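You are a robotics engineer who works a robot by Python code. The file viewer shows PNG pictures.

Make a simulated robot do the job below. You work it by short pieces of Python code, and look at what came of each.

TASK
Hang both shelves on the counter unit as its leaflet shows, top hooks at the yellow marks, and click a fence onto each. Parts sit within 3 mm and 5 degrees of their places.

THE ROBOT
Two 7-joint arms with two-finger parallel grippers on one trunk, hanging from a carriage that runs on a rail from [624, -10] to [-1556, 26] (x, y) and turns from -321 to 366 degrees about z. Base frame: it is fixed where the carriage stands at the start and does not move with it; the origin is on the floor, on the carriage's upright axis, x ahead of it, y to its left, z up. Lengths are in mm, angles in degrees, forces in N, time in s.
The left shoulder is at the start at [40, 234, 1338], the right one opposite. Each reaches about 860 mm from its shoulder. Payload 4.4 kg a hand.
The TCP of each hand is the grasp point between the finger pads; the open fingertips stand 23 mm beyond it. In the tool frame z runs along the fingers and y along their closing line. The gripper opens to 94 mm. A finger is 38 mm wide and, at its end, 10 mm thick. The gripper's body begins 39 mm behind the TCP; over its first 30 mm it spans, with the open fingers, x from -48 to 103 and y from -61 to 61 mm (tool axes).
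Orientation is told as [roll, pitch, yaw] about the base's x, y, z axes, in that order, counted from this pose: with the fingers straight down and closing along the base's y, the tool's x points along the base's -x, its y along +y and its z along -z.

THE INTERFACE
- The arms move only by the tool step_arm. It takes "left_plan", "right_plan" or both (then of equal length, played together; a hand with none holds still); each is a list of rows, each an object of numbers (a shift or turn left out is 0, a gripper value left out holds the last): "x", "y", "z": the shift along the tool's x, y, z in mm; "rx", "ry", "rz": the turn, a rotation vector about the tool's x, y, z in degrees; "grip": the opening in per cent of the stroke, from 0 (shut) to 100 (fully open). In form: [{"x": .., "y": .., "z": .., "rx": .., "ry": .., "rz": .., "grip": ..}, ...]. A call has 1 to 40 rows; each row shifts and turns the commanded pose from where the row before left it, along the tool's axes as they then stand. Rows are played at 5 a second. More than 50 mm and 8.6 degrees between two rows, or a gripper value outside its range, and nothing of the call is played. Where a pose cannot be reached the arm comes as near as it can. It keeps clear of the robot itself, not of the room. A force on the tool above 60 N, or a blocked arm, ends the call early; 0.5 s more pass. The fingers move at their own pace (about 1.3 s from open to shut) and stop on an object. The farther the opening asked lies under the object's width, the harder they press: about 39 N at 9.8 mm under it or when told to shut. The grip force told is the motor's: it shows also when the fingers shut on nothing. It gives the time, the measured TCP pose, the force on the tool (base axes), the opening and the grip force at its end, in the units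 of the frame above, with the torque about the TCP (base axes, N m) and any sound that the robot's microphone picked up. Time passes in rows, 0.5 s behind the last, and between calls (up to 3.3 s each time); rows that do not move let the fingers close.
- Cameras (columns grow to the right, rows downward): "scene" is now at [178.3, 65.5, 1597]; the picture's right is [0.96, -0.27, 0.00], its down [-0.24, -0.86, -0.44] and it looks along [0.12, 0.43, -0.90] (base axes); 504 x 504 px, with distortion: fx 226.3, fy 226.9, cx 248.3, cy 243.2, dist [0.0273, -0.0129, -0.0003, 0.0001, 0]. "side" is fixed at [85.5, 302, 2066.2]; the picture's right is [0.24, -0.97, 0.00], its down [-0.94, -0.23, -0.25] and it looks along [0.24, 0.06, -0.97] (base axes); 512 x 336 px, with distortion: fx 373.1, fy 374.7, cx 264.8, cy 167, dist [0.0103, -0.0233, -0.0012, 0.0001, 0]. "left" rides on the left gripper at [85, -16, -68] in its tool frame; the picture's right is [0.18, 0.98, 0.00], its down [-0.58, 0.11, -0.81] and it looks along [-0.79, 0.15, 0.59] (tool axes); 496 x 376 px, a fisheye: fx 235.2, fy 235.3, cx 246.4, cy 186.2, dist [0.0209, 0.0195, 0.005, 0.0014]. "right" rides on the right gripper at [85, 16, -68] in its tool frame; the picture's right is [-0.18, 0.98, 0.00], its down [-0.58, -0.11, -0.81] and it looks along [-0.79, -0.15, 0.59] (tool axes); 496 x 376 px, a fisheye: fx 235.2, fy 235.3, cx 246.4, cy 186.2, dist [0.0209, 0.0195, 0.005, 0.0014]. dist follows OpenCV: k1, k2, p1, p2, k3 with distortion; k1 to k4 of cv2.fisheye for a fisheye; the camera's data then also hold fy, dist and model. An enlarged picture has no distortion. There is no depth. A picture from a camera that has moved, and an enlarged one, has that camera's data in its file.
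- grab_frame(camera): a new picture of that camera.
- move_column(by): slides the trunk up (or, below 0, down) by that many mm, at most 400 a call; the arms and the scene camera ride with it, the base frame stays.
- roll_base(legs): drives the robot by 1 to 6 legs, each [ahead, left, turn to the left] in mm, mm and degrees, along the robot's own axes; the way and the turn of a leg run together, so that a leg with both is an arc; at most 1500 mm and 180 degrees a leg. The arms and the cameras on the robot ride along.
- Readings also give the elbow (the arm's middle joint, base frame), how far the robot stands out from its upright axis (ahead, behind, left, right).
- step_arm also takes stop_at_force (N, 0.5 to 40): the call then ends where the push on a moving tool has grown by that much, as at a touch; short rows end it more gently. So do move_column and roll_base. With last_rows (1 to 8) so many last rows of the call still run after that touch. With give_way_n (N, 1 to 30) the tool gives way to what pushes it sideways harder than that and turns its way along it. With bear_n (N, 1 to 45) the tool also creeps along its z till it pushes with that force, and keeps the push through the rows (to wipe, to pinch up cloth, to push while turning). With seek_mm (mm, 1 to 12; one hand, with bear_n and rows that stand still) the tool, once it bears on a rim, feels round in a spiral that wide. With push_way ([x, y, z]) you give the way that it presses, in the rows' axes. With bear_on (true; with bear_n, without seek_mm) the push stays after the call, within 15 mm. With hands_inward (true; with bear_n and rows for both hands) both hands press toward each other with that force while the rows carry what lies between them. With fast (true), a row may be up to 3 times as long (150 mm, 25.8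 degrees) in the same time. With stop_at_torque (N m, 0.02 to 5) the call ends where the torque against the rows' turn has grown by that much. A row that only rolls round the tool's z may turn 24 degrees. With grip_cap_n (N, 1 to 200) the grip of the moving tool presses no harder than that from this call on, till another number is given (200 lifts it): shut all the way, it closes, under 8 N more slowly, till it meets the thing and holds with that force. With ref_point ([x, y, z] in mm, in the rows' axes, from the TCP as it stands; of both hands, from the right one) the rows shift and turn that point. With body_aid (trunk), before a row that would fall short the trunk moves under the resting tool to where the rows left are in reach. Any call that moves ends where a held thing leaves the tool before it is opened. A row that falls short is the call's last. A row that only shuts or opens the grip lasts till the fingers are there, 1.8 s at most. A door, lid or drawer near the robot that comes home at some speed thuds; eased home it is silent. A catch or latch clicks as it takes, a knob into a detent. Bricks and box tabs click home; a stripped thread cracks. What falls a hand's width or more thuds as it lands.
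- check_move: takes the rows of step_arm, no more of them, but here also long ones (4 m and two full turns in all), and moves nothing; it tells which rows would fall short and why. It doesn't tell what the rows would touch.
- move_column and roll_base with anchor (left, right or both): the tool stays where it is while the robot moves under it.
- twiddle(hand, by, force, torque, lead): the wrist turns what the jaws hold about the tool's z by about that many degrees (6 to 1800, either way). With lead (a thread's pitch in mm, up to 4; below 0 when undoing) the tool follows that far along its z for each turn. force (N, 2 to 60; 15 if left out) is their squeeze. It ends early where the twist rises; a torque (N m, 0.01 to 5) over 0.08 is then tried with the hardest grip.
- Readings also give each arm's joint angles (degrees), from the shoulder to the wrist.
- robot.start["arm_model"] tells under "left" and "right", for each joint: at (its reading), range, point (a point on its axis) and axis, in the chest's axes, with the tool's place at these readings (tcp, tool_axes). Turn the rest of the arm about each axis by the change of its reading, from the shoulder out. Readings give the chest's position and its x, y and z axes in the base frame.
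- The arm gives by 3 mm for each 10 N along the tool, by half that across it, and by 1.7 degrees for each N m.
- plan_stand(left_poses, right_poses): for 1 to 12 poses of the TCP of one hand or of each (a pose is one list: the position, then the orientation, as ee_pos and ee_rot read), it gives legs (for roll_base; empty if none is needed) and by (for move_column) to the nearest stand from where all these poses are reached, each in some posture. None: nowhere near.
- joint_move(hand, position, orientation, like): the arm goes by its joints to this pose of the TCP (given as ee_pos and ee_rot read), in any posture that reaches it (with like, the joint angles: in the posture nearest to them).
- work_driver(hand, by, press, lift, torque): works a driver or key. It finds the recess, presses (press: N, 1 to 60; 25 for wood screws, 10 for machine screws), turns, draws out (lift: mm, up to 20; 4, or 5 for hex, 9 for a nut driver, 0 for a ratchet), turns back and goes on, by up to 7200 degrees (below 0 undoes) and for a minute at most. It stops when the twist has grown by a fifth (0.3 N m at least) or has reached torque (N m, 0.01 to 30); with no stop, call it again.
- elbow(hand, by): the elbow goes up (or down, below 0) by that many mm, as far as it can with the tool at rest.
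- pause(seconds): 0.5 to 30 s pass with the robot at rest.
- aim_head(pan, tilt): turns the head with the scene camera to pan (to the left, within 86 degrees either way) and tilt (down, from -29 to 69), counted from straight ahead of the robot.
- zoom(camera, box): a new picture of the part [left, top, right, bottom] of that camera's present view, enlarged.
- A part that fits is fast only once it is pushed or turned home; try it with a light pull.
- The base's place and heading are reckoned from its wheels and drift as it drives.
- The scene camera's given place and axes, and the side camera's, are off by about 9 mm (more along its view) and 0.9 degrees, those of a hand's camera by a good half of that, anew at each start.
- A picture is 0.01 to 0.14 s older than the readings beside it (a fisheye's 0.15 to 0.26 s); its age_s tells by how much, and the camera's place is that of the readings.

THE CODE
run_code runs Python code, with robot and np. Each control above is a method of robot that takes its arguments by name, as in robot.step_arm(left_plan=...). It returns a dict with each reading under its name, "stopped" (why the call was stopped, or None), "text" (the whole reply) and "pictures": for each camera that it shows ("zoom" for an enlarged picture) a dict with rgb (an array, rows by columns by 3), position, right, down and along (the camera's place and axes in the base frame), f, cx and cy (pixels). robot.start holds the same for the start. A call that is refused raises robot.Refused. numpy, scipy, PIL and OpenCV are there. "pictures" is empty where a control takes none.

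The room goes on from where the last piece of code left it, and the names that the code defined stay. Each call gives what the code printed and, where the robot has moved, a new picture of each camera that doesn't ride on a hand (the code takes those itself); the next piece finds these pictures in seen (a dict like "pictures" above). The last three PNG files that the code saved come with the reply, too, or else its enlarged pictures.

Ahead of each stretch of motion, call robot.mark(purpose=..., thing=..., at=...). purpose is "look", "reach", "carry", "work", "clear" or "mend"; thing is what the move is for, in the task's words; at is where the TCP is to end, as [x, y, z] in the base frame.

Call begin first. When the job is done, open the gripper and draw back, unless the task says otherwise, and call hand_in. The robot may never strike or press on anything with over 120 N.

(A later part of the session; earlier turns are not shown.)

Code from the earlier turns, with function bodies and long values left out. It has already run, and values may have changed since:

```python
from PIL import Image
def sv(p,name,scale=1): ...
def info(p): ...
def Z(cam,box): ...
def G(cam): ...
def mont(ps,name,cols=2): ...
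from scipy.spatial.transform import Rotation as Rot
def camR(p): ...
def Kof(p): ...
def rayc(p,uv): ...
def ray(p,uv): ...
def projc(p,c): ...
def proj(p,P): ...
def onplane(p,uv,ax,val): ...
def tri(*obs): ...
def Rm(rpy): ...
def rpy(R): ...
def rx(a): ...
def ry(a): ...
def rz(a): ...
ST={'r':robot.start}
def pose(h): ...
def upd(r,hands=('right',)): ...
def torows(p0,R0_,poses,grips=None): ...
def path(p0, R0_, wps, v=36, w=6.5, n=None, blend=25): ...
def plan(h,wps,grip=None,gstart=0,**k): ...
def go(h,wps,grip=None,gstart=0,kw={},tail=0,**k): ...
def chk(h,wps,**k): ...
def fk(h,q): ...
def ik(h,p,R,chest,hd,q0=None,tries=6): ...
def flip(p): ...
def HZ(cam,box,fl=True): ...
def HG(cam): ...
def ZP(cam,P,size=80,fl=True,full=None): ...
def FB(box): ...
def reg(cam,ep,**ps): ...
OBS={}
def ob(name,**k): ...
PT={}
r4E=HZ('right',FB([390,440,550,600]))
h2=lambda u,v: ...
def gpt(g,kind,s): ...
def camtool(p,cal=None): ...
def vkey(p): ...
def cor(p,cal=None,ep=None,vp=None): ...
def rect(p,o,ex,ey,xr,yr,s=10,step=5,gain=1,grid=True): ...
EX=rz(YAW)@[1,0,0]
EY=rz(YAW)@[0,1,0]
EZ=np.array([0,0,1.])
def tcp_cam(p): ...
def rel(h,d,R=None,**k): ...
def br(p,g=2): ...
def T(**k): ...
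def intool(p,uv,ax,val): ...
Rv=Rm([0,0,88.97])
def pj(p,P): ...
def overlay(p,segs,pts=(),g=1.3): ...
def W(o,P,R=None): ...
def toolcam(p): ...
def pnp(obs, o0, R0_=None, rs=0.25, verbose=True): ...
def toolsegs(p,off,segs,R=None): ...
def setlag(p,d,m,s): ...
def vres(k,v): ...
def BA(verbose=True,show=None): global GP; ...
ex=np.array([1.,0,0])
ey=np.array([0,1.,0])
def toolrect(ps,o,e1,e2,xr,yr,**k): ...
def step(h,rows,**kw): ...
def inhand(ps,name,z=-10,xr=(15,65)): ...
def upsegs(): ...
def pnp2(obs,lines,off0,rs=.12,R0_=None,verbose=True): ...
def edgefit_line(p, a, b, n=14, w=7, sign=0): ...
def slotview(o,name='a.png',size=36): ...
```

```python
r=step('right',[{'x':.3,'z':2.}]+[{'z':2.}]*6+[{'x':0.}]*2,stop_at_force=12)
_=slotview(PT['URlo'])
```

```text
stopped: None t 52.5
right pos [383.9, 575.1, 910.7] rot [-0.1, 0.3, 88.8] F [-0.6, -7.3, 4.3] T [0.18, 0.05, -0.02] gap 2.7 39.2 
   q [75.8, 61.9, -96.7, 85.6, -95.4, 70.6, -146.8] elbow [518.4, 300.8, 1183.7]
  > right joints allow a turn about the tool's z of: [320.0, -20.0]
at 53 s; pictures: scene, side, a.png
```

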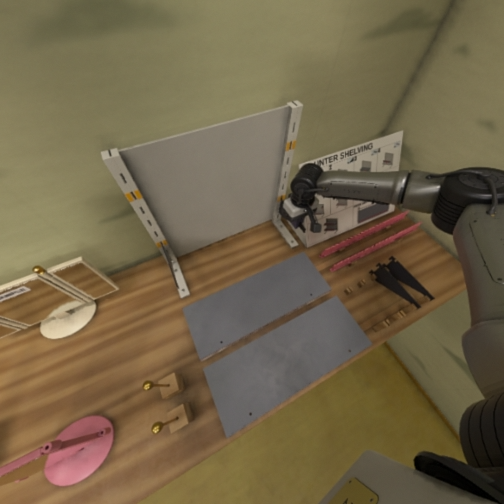

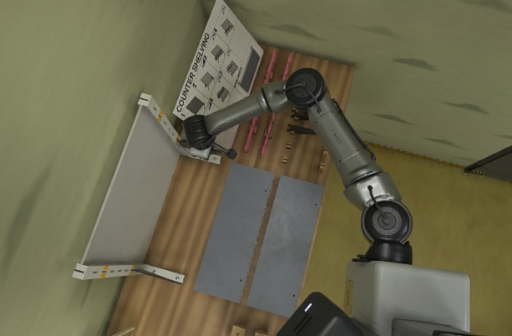

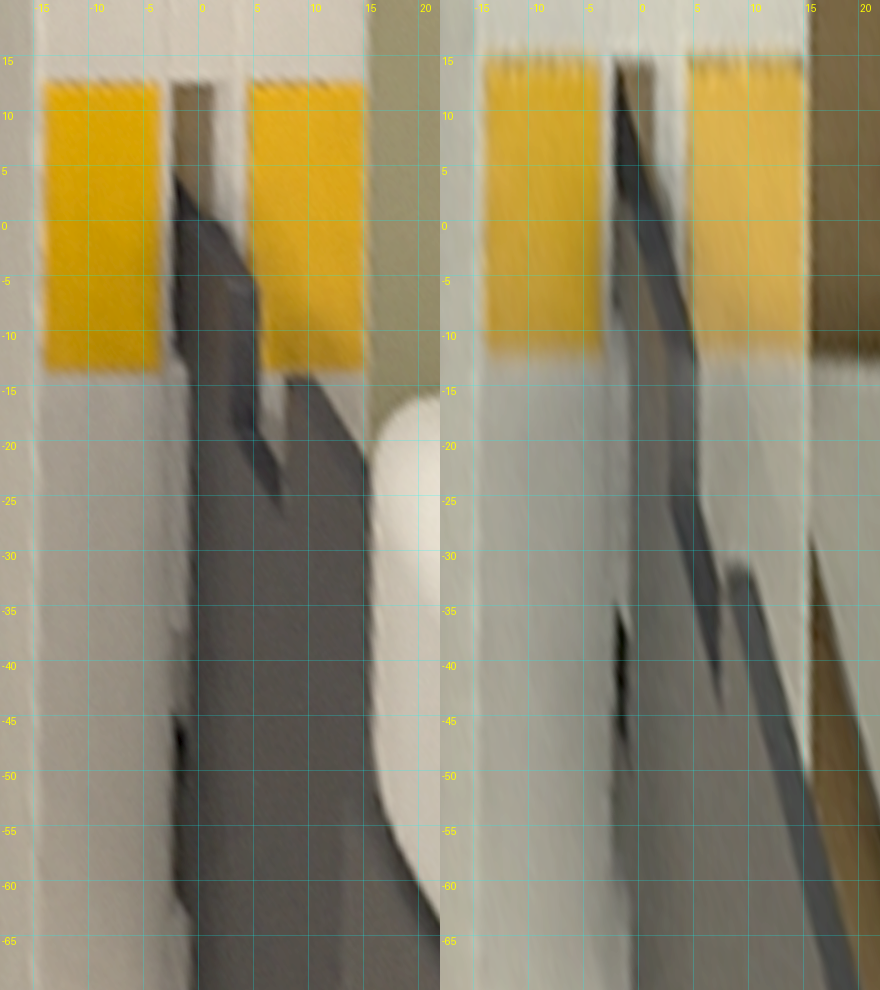

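```python
r=step('right',[{'z':-2.,'x':1.5},{'x':1.5},{'x':1.3},{'x':0.},{'x':0.}])
Ra=np.c_[EX,-EZ,EY];Rb=np.c_[-EX,EZ,EY]
print(rpy(Ra),rpy(Rb),ST['r']['chest position'])
ch=np.array([0,0,1238.])
for nm,R in(('a',Ra),('b',Rb)):
  for p in[(156,120,811),(156,185,811),(172,535,910)]:
    o=ik('right',p,R,ch,96.9,tries=8);seen_=[]
    for e,c,q,el in o:
        if e<2 and not any(np.abs(q-s).max()<8 for s in seen_): seen_.append(q);print(nm,p,e,round(c,2),q.round(),el.round())
```

```text
stopped: None t 53.6
right pos [383.7, 574.6, 911.2] rot [-0.1, 0.3, 88.8] F [0.5, 2.6, -2.1] T [0.01, 0.01, 0.03] gap 2.7 38.8 
   q [75.7, 62.2, -96.7, 86.1, -95.5, 70.7, -146.7] elbow [520.1, 298.7, 1186.0]
  > right joints allow a turn about the tool's z of: [320.0, -20.0]
[-90.   0. 179.] [90.  0. -1.] [-0.3, 0.8, 1239.6]
a (156, 120, 811) 0.0 0.05 [ -32.   36.  -66.  112. -109.  -85.   22.] [444. -64. 960.]
a (156, 120, 811) 0.0 0.11 [ -37.   34.  -60.  112.   68.   80. -156.] [436. -90. 968.]
a (156, 120, 811) 0.0 0.11 [ -52.   22.  -37.  112.   52.   62. -145.] [ 379. -182. 1002.]
a (156, 120, 811) 0.0 0.15 [ -63.   -1.  -13.  112.   18.   45. -116.] [ 250. -252. 1042.]
a (156, 120, 811) 0.0 0.35 [-65. -20.   2. 112. 163. -45.  95.] [ 136. -251. 1062.]
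a (156, 185, 811) 0.0 0.04 [ -24.   38.  -66.  114. -101.  -82.   19.] [448. -21. 946.]
a (156, 185, 811) 0.0 0.04 [-16.  40. -76. 114. -97. -89.  18.] [453.  19. 941.]
a (156, 185, 811) 0.0 0.1 [ -49.   17.  -29.  114.   53.   50. -146.] [ 351. -176.  980.]
a (156, 185, 811) 0.0 0.11 [ -26.   37.  -63.  114.   78.   80. -160.] [445. -33. 948.]
a (156, 185, 811) 0.0 0.12 [ -56.   -2.  -12.  114.   22.   36. -119.] [ 242. -226. 1004.]
a (156, 185, 811) 0.0 0.3 [-57. -21.   3. 114. 159. -36.  99.] [ 128. -224. 1024.]
a (172, 535, 910) 0.0 0.0 [  7.  34. -40. 111. -57. -52.  -3.] [412. 154. 922.]
a (172, 535, 910) 0.0 0.0 [  2.  28. -31. 111. -58. -45.  -9.] [385. 127. 902.]
a (172, 535, 910) 0.0 0.02 [ -6.   5.  -7. 111. -48. -21. -40.] [255.  61. 863.]
a (172, 535, 910) 0.0 0.02 [ 37.  47. -82. 111. -49. -76.  16.] [ 459.  268. 1019.]
a (172, 535, 910) 0.0 0.1 [ -4.  16. -17. 111. 124.  32. 157.] [318.  84. 874.]
b (156, 120, 811) 0.0 0.04 [-34.  35. -63. 112.  69.  83.  23.] [440. -78. 964.]
b (156, 120, 811) 0.0 0.12 [ -36.   34.  -61.  112. -112.  -81. -157.] [437. -86. 967.]
b (156, 120, 811) 0.0 0.12 [ -42.   31.  -52.  112. -117.  -74. -153.] [ 423. -121.  978.]
b (156, 120, 811) 0.0 0.35 [-65. -21.   3. 112. 162. -45. -84.] [ 132. -250. 1062.]
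b (156, 185, 811) 0.0 0.03 [-29.  35. -58. 114.  76.  76.  21.] [439. -51. 951.]
b (156, 185, 811) 0.0 0.06 [-49.  17. -30. 114.  55.  51.  34.] [ 355. -172.  978.]
b (156, 185, 811) 0.0 0.12 [ -31.   35.  -56.  114. -106.  -74. -159.] [436. -61. 953.]
b (156, 185, 811) 0.0 0.12 [ -44.   24.  -37.  114. -118.  -58. -152.] [ 389. -140.  969.]
b (156, 185, 811) 0.0 0.12 [ -22.   38.  -68.  114. -100.  -83. -161.] [449. -14. 945.]
b (156, 185, 811) 0.0 0.3 [-57. -22.   4. 114. 158. -36. -80.] [ 124. -223. 1024.]
b (172, 535, 910) 0.0 0.03 [  8.  35. -42. 111. 123.  53.  -2.] [417. 160. 927.]
b (172, 535, 910) 0.0 0.03 [ -2.  20. -22. 111. 122.  37. -17.] [345.  99. 882.]
b (172, 535, 910) 0.0 0.04 [ -7.  -3.  -1. 111. -32. -16. 118.] [208.  52. 863.]
b (172, 535, 910) 0.0 0.1 [  45.   47.  -92.  111.  -47.  -80. -160.] [ 457.  291. 1041.]
b (172, 535, 910) 0.0 0.11 [ -0.  24. -26. 111. -58. -41. 167.] [365. 112. 891.]
b (172, 535, 910) 0.0 0.11 [  35.   47.  -79.  111.  -50.  -75. -165.] [ 459.  262. 1014.]
b (172, 535, 910) 0.0 0.2 [  -5.  -18.   12.  111. -154.   14. -132.] [118.  52. 879.]
at 54 s; pictures: scene, side
```

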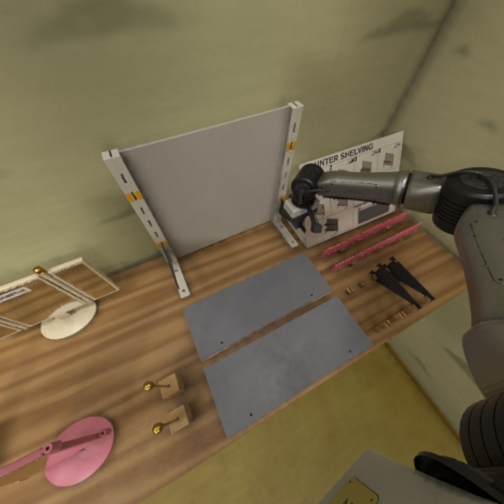

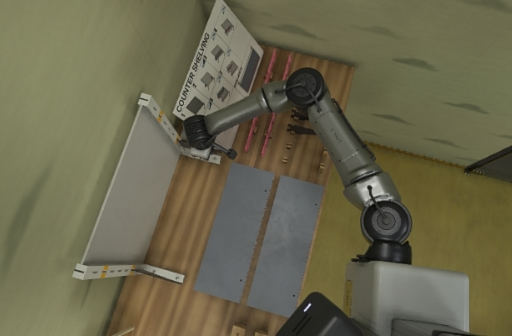

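```python
robot.mark(purpose='clear',thing='second bracket',at=[330,400,1010])
r=step('right',[{'x':-.8},{'grip':30}])
p,R=pose('right')
r=go('right',[(p+[-2,-45,55],Rv),((335,400,1010),Rv)],grip=70,gstart=4,tail=2)
R14=HG('right')
r14A=ZP('right',(385,640,890),80);r14B=ZP('right',(-36,640,890),70)
reg('right',1,r14A=r14A,r14B=r14B)
mont([br(r14A,1.4),br(r14B,1.4),flip(R14)],'a.png')
q0=np.array(ST['r']['right_joint angles'])
tgt=np.array([155,100,840.])
o=ik('right',tgt,Ra,ch,96.9,q0=[-24,40,-70,114,-101,-85,19],tries=1)[0];q1=o[2];print(q1.round(),o[0])
C=rz(96.9)
for s in np.linspace(0,1,11):
    q=q0+(q1-q0)*s;a,B,pts=fk('right',q);a=C@a+ch;B=C@B
    print(round(s,1),'tcp',a.round(),'tip',(a+B@[0,0,23]).round(),'cam',(a+B@[95,20,-55]).round(),'wrist',(C@pts[5]+ch).round(),'elbow',(C@pts[3]+ch).round())
```

```text
stopped: None t 54.7
right pos [383.6, 571.9, 912.2] rot [0.1, 0.8, 88.8] F [0.2, -1.0, 0.6] T [-0.02, 0.02, 0.0] gap 28.7 0.1 
   q [75.7, 62.2, -96.6, 85.9, -95.0, 70.9, -147.0] elbow [520.9, 295.7, 1187.0]
  > right joints allow a turn about the tool's z of: [320.0, -20.0]
stopped: None t 56.8
right pos [335.1, 401.4, 1008.0] rot [-0.2, -0.3, 89.1] F [-0.1, -0.4, 0.0] T [0.01, 0.03, 0.0] gap 65.8 0.0 
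   q [79.9, 81.8, -92.3, 129.8, -99.4, 81.5, -123.5] elbow [583.4, 194.1, 1223.0]
  > right joints allow a turn about the tool's z of: [290.0, -40.0]
[ -34.   38.  -69.  116. -112.  -87.   18.] 0.0
0.0 tcp [ 334.  402. 1007.] tip [335. 402. 984.] cam [ 313.  307. 1061.] wrist [ 334.  401. 1169.] elbow [ 581.  194. 1222.]
0.1 tcp [276. 401. 956.] tip [271. 402. 933.] cam [ 249.  312. 1017.] wrist [ 314.  398. 1113.] elbow [ 571.  215. 1197.]
0.2 tcp [218. 388. 913.] tip [207. 388. 893.] cam [189. 311. 989.] wrist [ 294.  384. 1056.] elbow [ 560.  227. 1163.]
0.3 tcp [164. 365. 882.] tip [148. 366. 865.] cam [141. 307. 975.] wrist [ 275.  357. 1000.] elbow [ 548.  228. 1124.]
0.4 tcp [119. 336. 862.] tip [100. 339. 850.] cam [113. 305. 969.] wrist [255. 319. 948.] elbow [ 536.  217. 1083.]
0.5 tcp [ 88. 307. 852.] tip [ 66. 312. 844.] cam [108. 301. 961.] wrist [237. 270. 903.] elbow [ 523.  193. 1042.]
0.6 tcp [ 72. 277. 847.] tip [ 51. 286. 844.] cam [125. 291. 944.] wrist [219. 212. 867.] elbow [ 510.  157. 1006.]
0.7 tcp [ 73. 246. 844.] tip [ 55. 260. 844.] cam [157. 264. 914.] wrist [202. 148. 841.] elbow [496. 110. 978.]
0.8 tcp [ 89. 209. 840.] tip [ 76. 227. 842.] cam [195. 214. 877.] wrist [185.  78. 828.] elbow [482.  54. 962.]
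0.9 tcp [119. 162. 838.] tip [112. 183. 839.] cam [228. 139. 842.] wrist [168.   8. 828.] elbow [468.  -8. 959.]
1.0 tcp [155. 100. 840.] tip [155. 123. 840.] cam [249.  43. 820.] wrist [152. -62. 840.] elbow [452. -71. 970.]
at 57 s; pictures: scene, side, a.png
```

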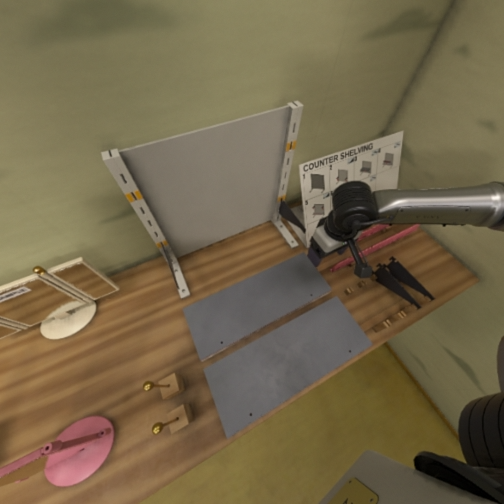

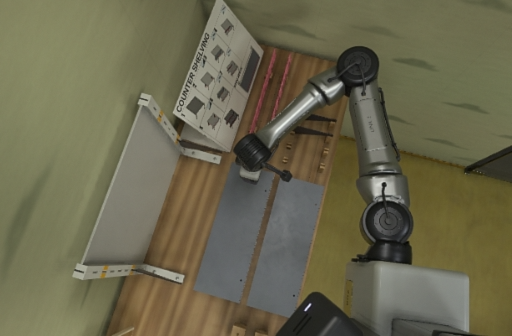

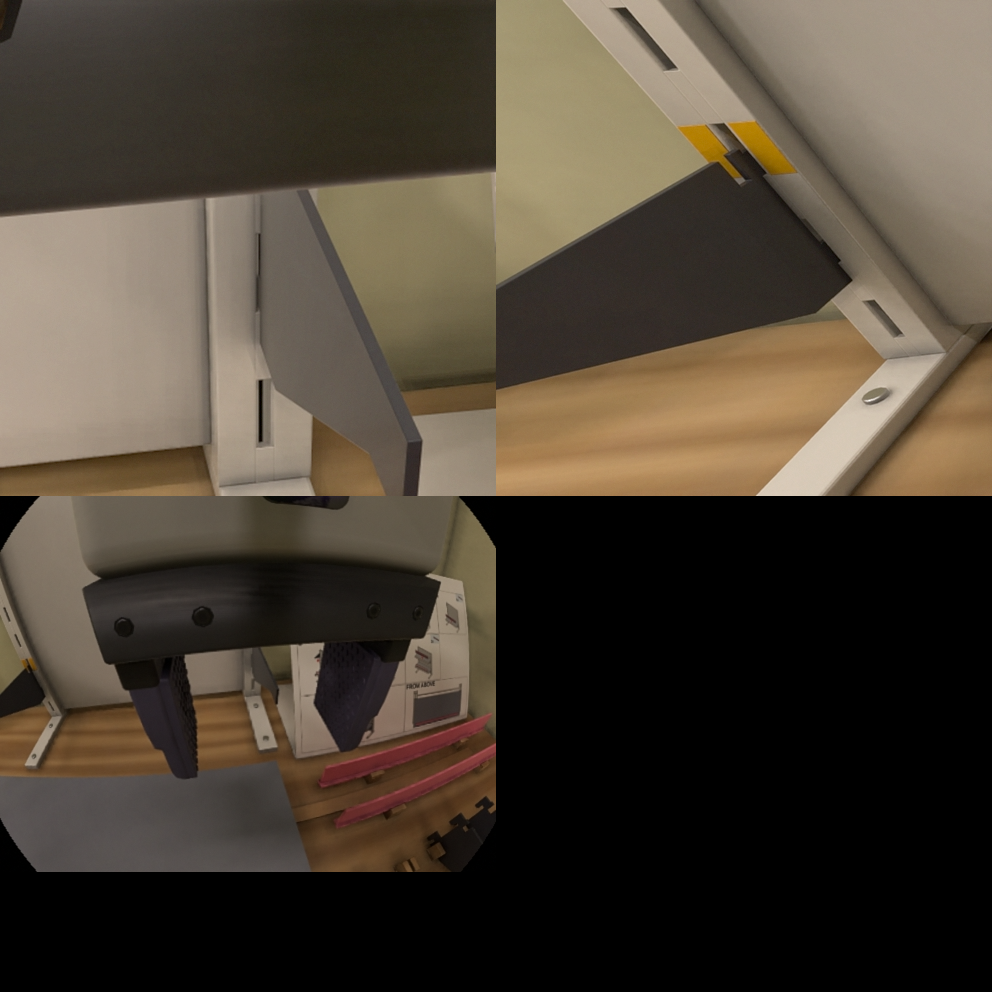

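```python
r14C=ZP('right',(470,430,820),80);r14D=ZP('right',(790,425,820),80);r14E=ZP('right',(380,530,860),80);r14F=ZP('right',(-36,540,880),90)
reg('right',1,r14C=r14C,r14D=r14D,r14E=r14E,r14F=r14F)
mont([br(p,1.4) for p in (r14C,r14D,r14E,r14F)],'a.png')
tgt=np.array([155,110,925.])
o=ik('right',tgt,Ra,ch,96.9,q0=[-24,50,-70,124,-101,-85,19],tries=1)[0];q1=o[2];print(q1.round(),o[0])
for s in np.linspace(0,1,11):
    q=q0+(q1-q0)*s;a,B,pts=fk('right',q);a=C@a+ch;B=C@B
    print(round(s,1),'tcp',a.round(),'tip',(a+B@[0,0,23]).round(),'cam',(a+B@[95,20,-55]).round(),'wrist',(C@pts[5]+ch).round(),'elbow',(C@pts[3]+ch).round())
chk('right',[((200,280,960),Rot.from_rotvec(Rot.from_matrix(Ra@Rv.T).as_rotvec()*.55).as_matrix()@Rv),((155,110,880),Ra),((155,110,811),Ra),((156,185,811),Ra),((156,185,950),Ra),((172,535,950),Ra)],w=8,v=48,n=40)
```

```text
[ -34.   42.  -74.  132. -113.  -87.    6.] 0.0
0.0 tcp [ 334.  402. 1007.] tip [335. 402. 984.] cam [ 313.  307. 1061.] wrist [ 334.  401. 1169.] elbow [ 581.  194. 1222.]
0.1 tcp [273. 391. 956.] tip [267. 391. 934.] cam [ 250.  301. 1018.] wrist [ 311.  390. 1114.] elbow [ 572.  212. 1198.]
0.2 tcp [211. 366. 918.] tip [200. 366. 898.] cam [190. 287. 993.] wrist [ 289.  367. 1060.] elbow [ 563.  222. 1166.]
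0.3 tcp [155. 332. 895.] tip [139. 332. 878.] cam [141. 271. 987.] wrist [ 269.  334. 1010.] elbow [ 552.  223. 1129.]
0.4 tcp [108. 296. 887.] tip [ 88. 297. 876.] cam [111. 258. 992.] wrist [249. 290. 967.] elbow [ 542.  212. 1090.]
0.5 tcp [ 76. 262. 892.] tip [ 54. 266. 886.] cam [103. 251. 999.] wrist [231. 239. 933.] elbow [ 531.  188. 1052.]
0.6 tcp [ 60. 234. 902.] tip [ 39. 242. 902.] cam [118. 244. 998.] wrist [214. 182. 909.] elbow [ 520.  154. 1018.]
0.7 tcp [ 63. 210. 914.] tip [ 44. 223. 916.] cam [149. 227. 982.] wrist [197. 122. 896.] elbow [510. 109. 993.]
0.8 tcp [ 82. 186. 921.] tip [ 68. 204. 924.] cam [188. 192. 955.] wrist [182.  61. 895.] elbow [498.  56. 977.]
0.9 tcp [114. 155. 923.] tip [107. 176. 926.] cam [224. 133. 926.] wrist [167.   2. 905.] elbow [486.  -2. 974.]
1.0 tcp [155. 110. 925.] tip [155. 133. 925.] cam [249.  53. 905.] wrist [152. -52. 925.] elbow [473. -62. 985.]
right hand would fall short: row 5, 6, 7, 8, 9, 10, 11, 12, 13, 14, 15, 16, 17, 18, 19, 20, 21, 22 (row 5: joint 4 at its end (1 is at the shoulder); short by 14.0 mm and 5.0 degrees; another posture of the arm reaches the last pose; with body_aid the robot looks for a place from which the rows are in reach)
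at 57 s; pictures: scene, side, a.png
```

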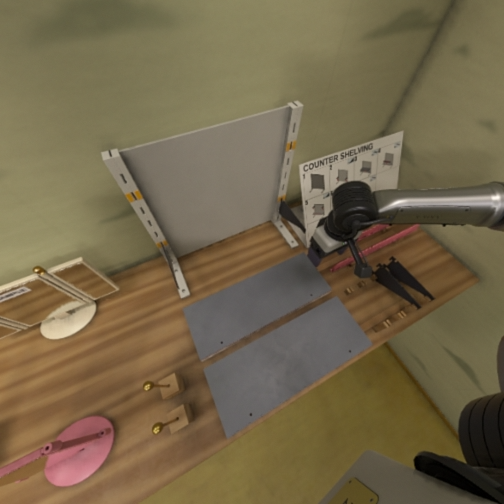

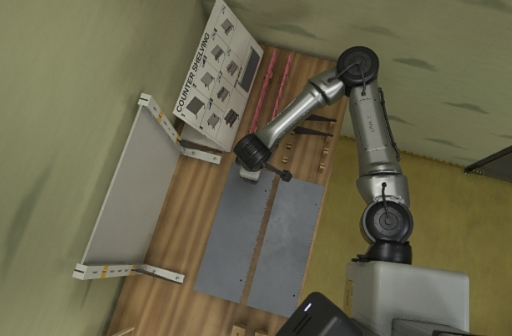

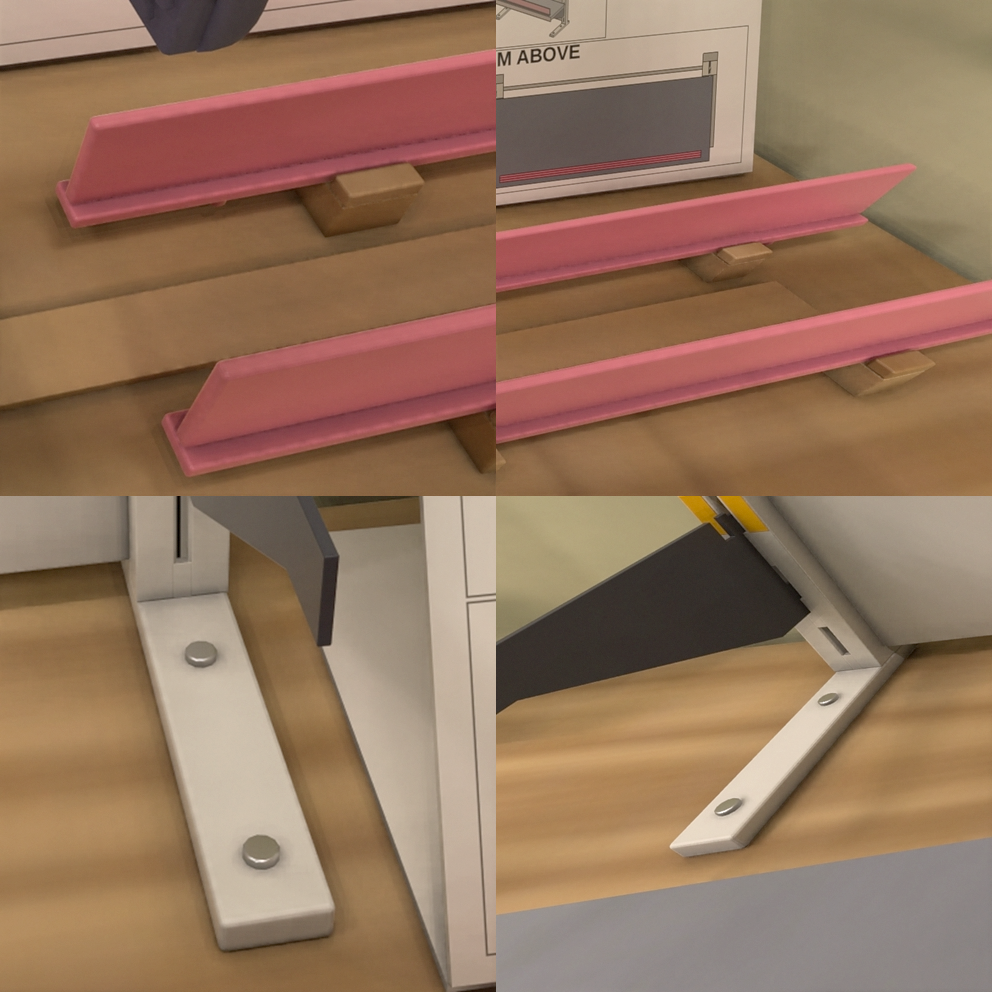

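```python
d6A=ZP('side',(384,590,860),90);d6B=ZP('side',(-37,600,870),100);s6A=ZP('scene',(384,590,870),60);s6B=ZP('scene',(-37,590,870),70)
reg('side',1,d6A=d6A,d6B=d6B);reg('scene',1,s6A=s6A,s6B=s6B)
ob('URs1',r14E=(201,652));ob('URs2',r14E=(261,849));ob('ULs1',r14F=(827,698),r14B=(875,394));ob('ULs2',r14F=(728,805));ob('URm2',r14A=(263,413));ob('ULlo',r14B=(737,150))
OBS['ULlo'].pop('r14B')
ob('nearBR',r10B=(359,680));ob('farR',r10B=(147,633));ob('farFRb',r10B=(428,717))
ob('nearFR',r10C=(549,842),s4C=(335,723));ob('nearR',s4C=(191,766));ob('nearL',s4B=(794,220))
ob('f2Ltop',r14C=(92,119));ob('f1Ltop',r14C=(219,363));ob('f2Rtop',r14D=(915,165));OBS['f2Ltop'].pop('lF')
BA(show=['ULlo','URlo','nearBR','nearBL','nearFR','nearL','nearR','farL','farR','farBR','farBL','f1Ltop','f2Ltop','f1Rtop','f2Rtop'])
def brsegs(): return np.array([((s,0,1),(s,-150,1)) for s in(-1.5,1.5)]+[((s,-150,1),(s,-150,-20.5)) for s in(-1.5,1.5)])
mont([overlay(cor(p),W(PT[k],brsegs())) for p,k in((d6A,'URlo'),(d6B,'ULlo'),(s6A,'URlo'),(s6B,'ULlo'),(r14A,'URlo'),(r14E,'URlo'))],'a.png')
```

```text
{'scene': array([ 0.97,  0.16, -0.31, -1.74, -2.03, 12.48]), 'side': array([ 0.06, -0.13, -0.12, -1.1 ,  1.12, -4.85]), 'left': array([-0.  , -0.15, -0.29,  4.21, -2.26,  8.24]), 'right': array([-0.03,  0.69,  0.2 ,  6.12,  3.4 , 10.8 ])} {0: array([-1.86, -0.49, -0.01]), 1: array([0., 0., 0.])} [ 24.55 -47.87  39.77  21.84  17.43  22.66   0.88] cost 76.4227934402511
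[('nearBR', 'sH4', 1.4, 2.5), ('nearBL', 'd1H', 1.8, 2.1), ('tn', 47.1, 0.93, 2.3), ('tf', 47.1, 1.8, 2.3)]
['left', -354.4, 223.7, 1268.5] [ 0.68 -0.11  0.51 -0.   -0.05 -0.01]
['left', 308.4, 475.7, 1360.1] [-0.73 -0.51  0.37 -0.05  0.    0.01]
['right', -139.3, 429.9, 1488.2] [ 2.06 -0.3   1.28  0.01 -0.03 -0.23]
['right', -139.1, 430.1, 1389.2] [-0.18  0.47 -0.24 -0.   -0.    0.02]
['right', -58.8, 512.4, 988.7] [-0.01 -0.04  0.53  0.01 -0.    0.03]
['right', -27.6, 489.4, 1013.1] [ 5.11 -1.92 -0.84 -0.03  0.02  0.02]
['right', 317.6, 314.1, 1076.4] [-0.22  0.79 -0.04  0.03 -0.02  0.03]
['right', 419.1, 176.1, 915.1] [-0.24  0.62  1.65  0.01 -0.    0.01]
['right', 419.3, 212.2, 1070.6] [-0.11 -0.44 -0.16  0.01  0.03  0.03]
['right', 421.0, 177.8, 916.7] [-0.17 -0.46 -0.33  0.   -0.   -0.  ]
['right', 421.8, 170.6, 981.6] [-1.49  0.04 -0.74 -0.05 -0.03  0.02]
['right', 475.1, 145.9, 918.8] [-1.1   0.16  1.12  0.01  0.03  0.02]
['scene', -86.4, 169.1, 1597.0] [ 0.12 -0.54  0.01 -0.03 -0.01  0.02]
['scene', 16.4, 226.1, 1505.1] [ 0.19  0.06 -0.02  0.   -0.01 -0.  ]
['scene', 16.5, 225.7, 1502.9] [-0.34 -0.4   0.23 -0.    0.01  0.01]
['scene', 178.3, 65.5, 1597.0] [ 0.6   0.48 -0.3   0.01 -0.04 -0.03]
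ULlo [-35.09 681.26 919.56]
URlo [385.08 673.61 919.76]
nearBR [376.47 321.93 824.47]
nearBL [-57.44 330.68 824.39]
nearFR [373.69 168.89 823.77]
nearL [  7.01 190.55 824.44]
nearR [306.59 185.19 824.49]
farL [  9.87 365.37 824.59]
farR [309.61 360.08 824.55]
farBR [378.98 496.73 824.48]
farBL [-54.84 504.5  824.7 ]
f1Ltop [431.24 403.36 838.74]
f2Ltop [434.04 465.07 835.26]
f1Rtop [830.49 395.34 838.67]
f2Rtop [831.25 455.33 838.53]
at 57 s; pictures: a.png
```

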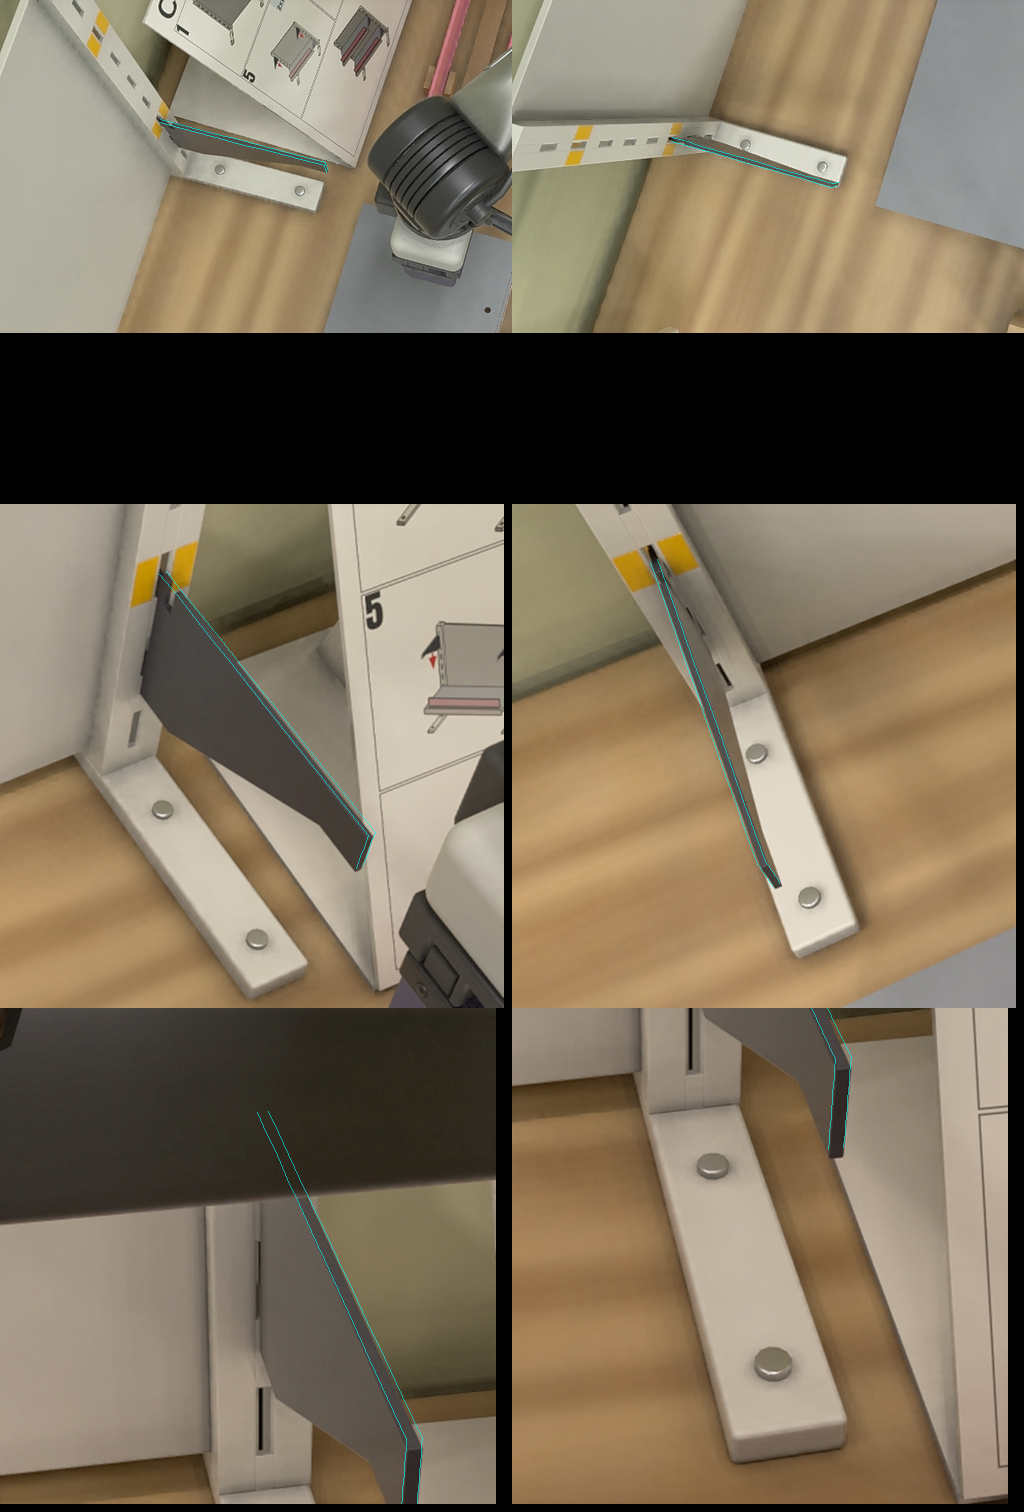

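```python
print('finger',intool(r4E,(252,170),0,18.5),intool(r4E,(82,172),0,18.5),intool(r4E,(48,168),0,18.5),intool(r4E,(165,348),0,18.5))
robot.mark(purpose='reach',thing='near shelf, by its front edge',at=[156.6,178,812])
tgt=np.array([155,115,950.])
q1=ik('right',tgt,Ra,ch,96.9,q0=[-24,50,-70,124,-101,-85,19],tries=1)[0][2];print(q1.round())
try:
    r=upd(robot.joint_move(hand='right',position=tgt.tolist(),orientation=rpy(Ra).tolist(),like=q1.tolist()))
except robot.Refused as e: print('refused',e)
```

```text
finger [18.5  16.56  2.8 ] [18.5  27.2   0.58] [18.5  29.19 -0.26] [18.5  23.78 20.94]
[ -34.   43.  -75.  137. -113.  -87.    1.]
stopped: None t 61.7
right pos [154.5, 113.4, 950.8] rot [-89.8, -0.2, 179.1] F [0.2, -0.6, 0.0] T [-0.01, 0.0, 0.0] gap 65.8 0.1 
   q [-35.1, 42.4, -73.3, 136.8, -113.2, -85.3, 2.1] elbow [476.5, -67.2, 988.7]
at 62 s; pictures: scene, side
```

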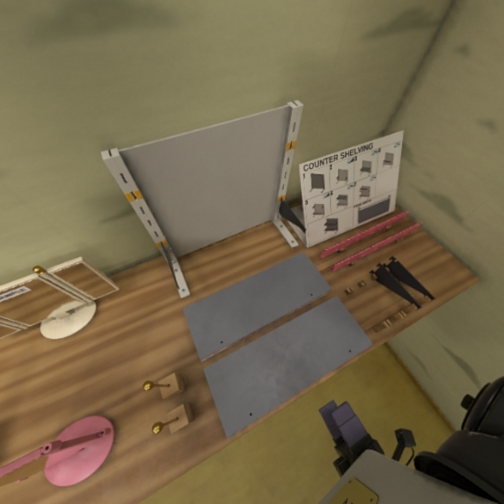

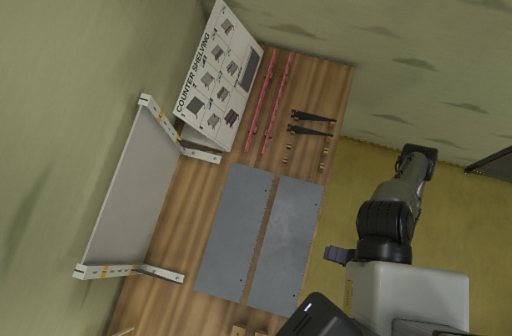

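```python
r=go('right',[((155.7,128,812),Ra)],grip=36.5,tail=2,v=30)
def up(p,k=1):
    # turn a level hand's picture upright
    return np.ascontiguousarray(np.rot90(p['rgb'] if isinstance(p,dict) else p,k))
R15=HG('right')
Image.fromarray(up(R15,1)).resize((752,992),Image.LANCZOS).save('a.png')
print(camR(R15))
```

```text
stopped: None t 63.6
right pos [157.1, 129.4, 809.9] rot [-90.2, 0.3, 179.1] F [0.6, -0.3, 0.9] T [0.01, 0.0, 0.01] gap 34.6 0.1 
   q [-28.6, 37.2, -68.6, 111.7, -107.3, -86.6, 21.0] elbow [447.1, -48.4, 956.0]
  > right joints allow a turn about the tool's z of: [150.0, -230.0]
[[-0.18 -0.6  -0.78]
 [ 0.01 -0.8   0.6 ]
 [-0.98  0.1   0.15]]
at 64 s; pictures: scene, side, a.png
```

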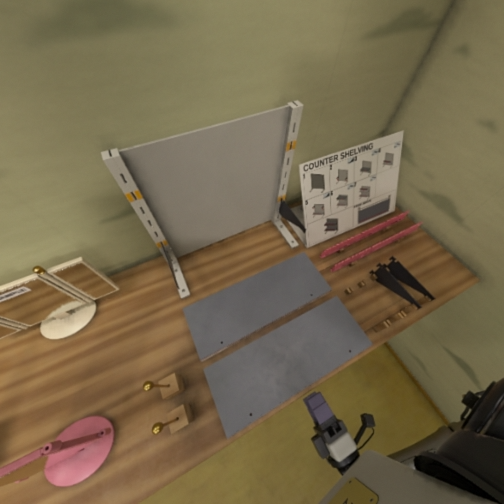

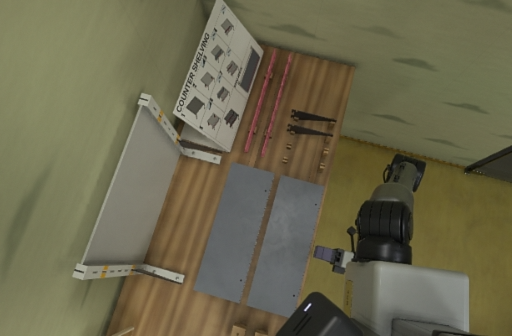

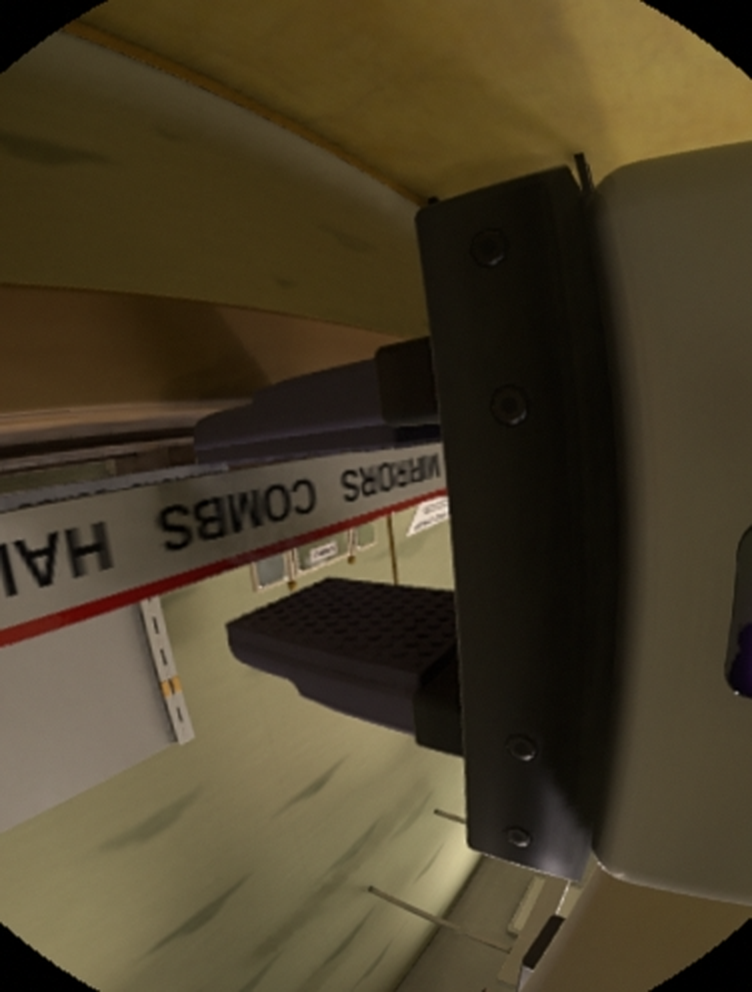

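```python
def UB(box): # box in the rot90(k=1), doubled picture -> raw box
    x0,y0,x1,y1=[b/2 for b in box];return [496-y1,x0,496-y0,x1]
r15A=HZ('right',UB([0,390,260,650]));r15B=HZ('right',UB([0,380,160,540]));r15C=HZ('right',UB([160,370,320,530]));r15D=HZ('right',UB([300,400,460,560]))
reg('right',1,r15A=r15A,r15B=r15B,r15C=r15C,r15D=r15D)
mont([up(br(p,2.2),1) for p in (r15A,r15B,r15C,r15D)],'a.png')
ims=[rect(toolcam(p),(0,0,43.5),ex,-ey,(-100,70),(-36,20),s=8,gain=2,step=4) for p in (r15A,r15D)]
Image.fromarray(np.concatenate(ims,0)).save('b.png')
```

```text
at 64 s; pictures: a.png, b.png
```

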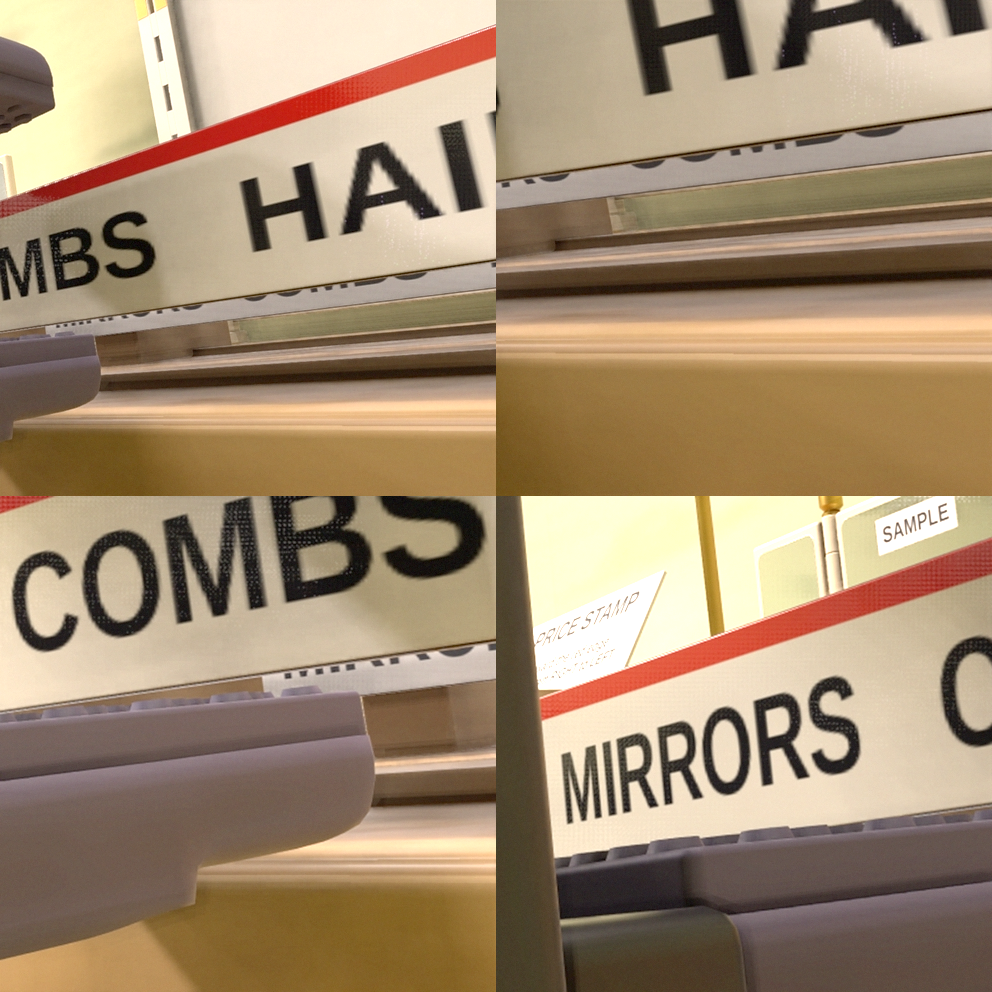

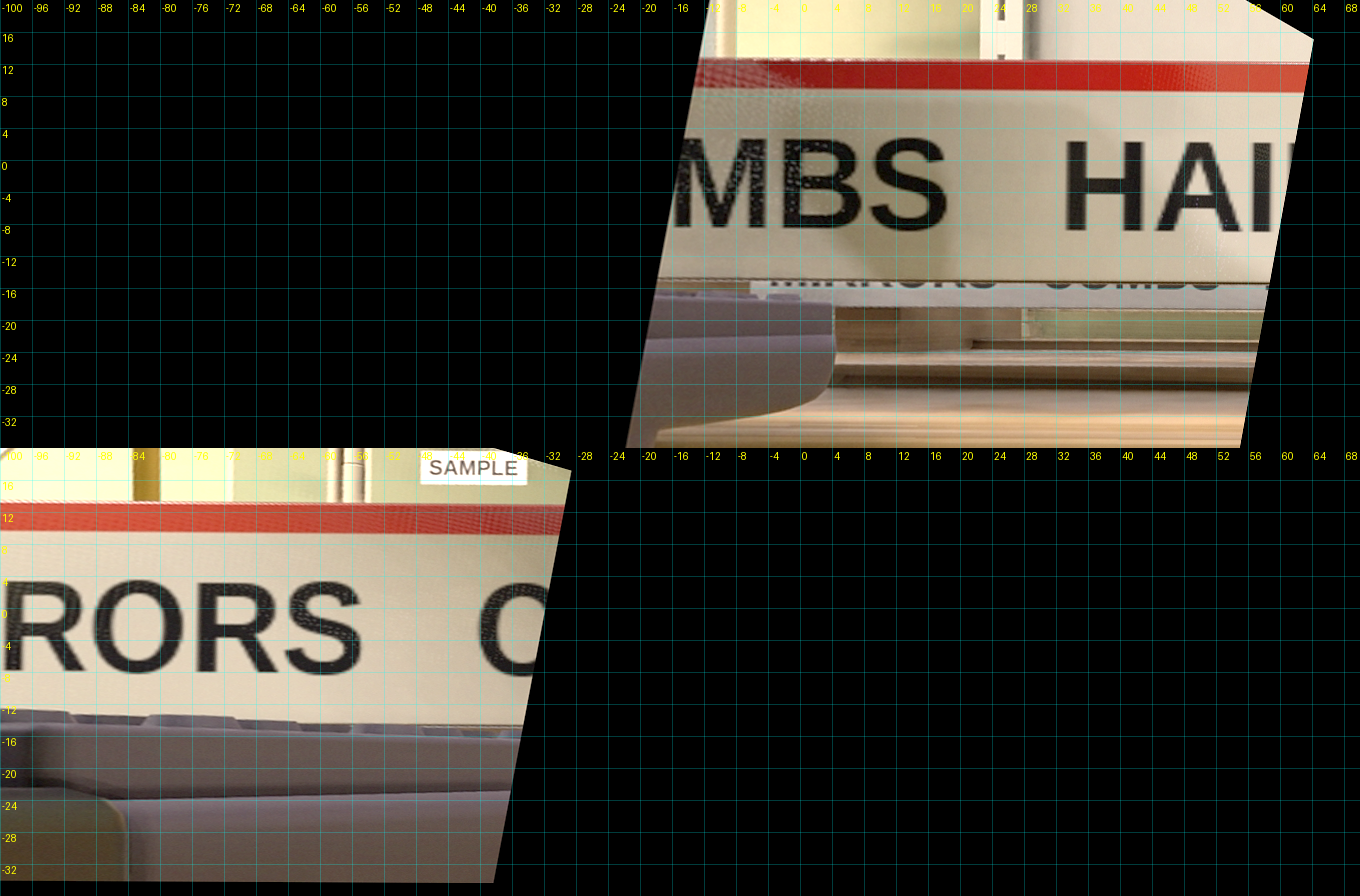

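```python
rows=[{'z':4.,'y':-.5,'rz':.2},{'z':5.,'y':-.3,'rz':.15}]+[{'z':5.}]*5+[{'z':4.5}]+[{'x':0.}]*2
r=step('right',rows,stop_at_force=5)
r16A=HZ('right',UB([140,380,400,640]));r16B=HZ('right',UB([0,390,260,650]))
reg('right',1,r16A=r16A,r16B=r16B)
mont([up(br(p,2.2),1) for p in (r16A,r16B)],'a.png')
```

```text
stopped: None t 65.8
right pos [157.2, 168.2, 812.0] rot [-90.4, 0.0, 179.0] F [0.6, -0.5, 0.3] T [-0.02, 0.01, -0.01] gap 34.6 0.1 
   q [-24.9, 37.9, -67.1, 113.4, -103.1, -83.8, 20.1] elbow [448.2, -27.6, 948.2]
  > right joints allow a turn about the tool's z of: [150.0, -230.0]
at 66 s; pictures: scene, side, a.png
```

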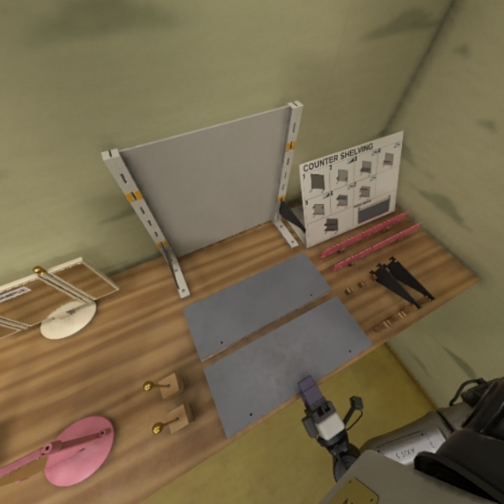

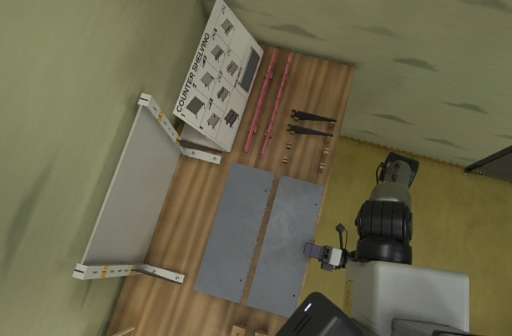

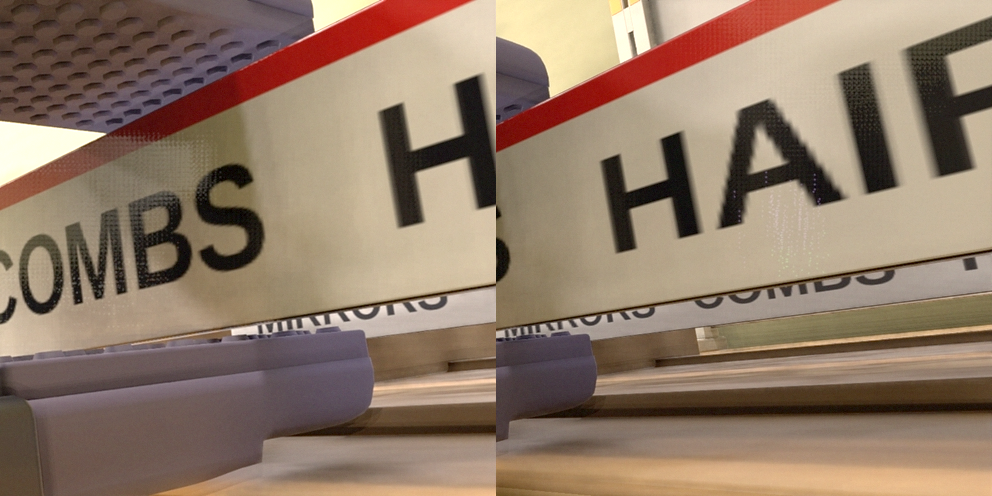

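```python
robot.mark(purpose='carry',thing='near shelf to the lower brackets',at=[172,519,910])
r=step('right',[{'grip':0}])
r=step('right',[{'y':-2.},{'y':-3.},{'y':-4.},{'y':-3.},{'x':0.},{'x':0.},{'x':0.}])
r17A=HZ('right',UB([140,380,400,640]));r17B=HZ('right',UB([0,390,260,650]))
reg('right',1,r17A=r17A,r17B=r17B)
l4=ZP('left',(-58,260,820),110);l4['cam']='left';l4['ep']=1
mont([up(br(p,2.2),1) for p in (r17A,r17B)]+[br(l4,1.4)],'a.png')
```

```text
stopped: None t 66.6
right pos [156.9, 168.4, 811.7] rot [-90.4, 0.0, 179.0] F [-0.4, -1.9, -0.1] T [0.02, -0.03, -0.01] gap 27.8 39.3 
   q [-24.9, 37.9, -67.1, 113.3, -103.1, -83.8, 20.1] elbow [448.2, -27.6, 948.2]
  > right joints allow a turn about the tool's z of: [150.0, -230.0]
stopped: None t 68.3
right pos [156.1, 167.8, 823.5] rot [-90.1, -0.3, 179.0] F [0.2, -0.1, -5.8] T [-0.45, 0.0, 0.0] gap 27.7 39.3 
   q [-25.6, 38.7, -67.0, 116.0, -103.0, -83.5, 18.3] elbow [456.4, -27.7, 956.0]
  > right joints allow a turn about the tool's z of: [150.0, -230.0]
at 68 s; pictures: scene, side, a.png
```

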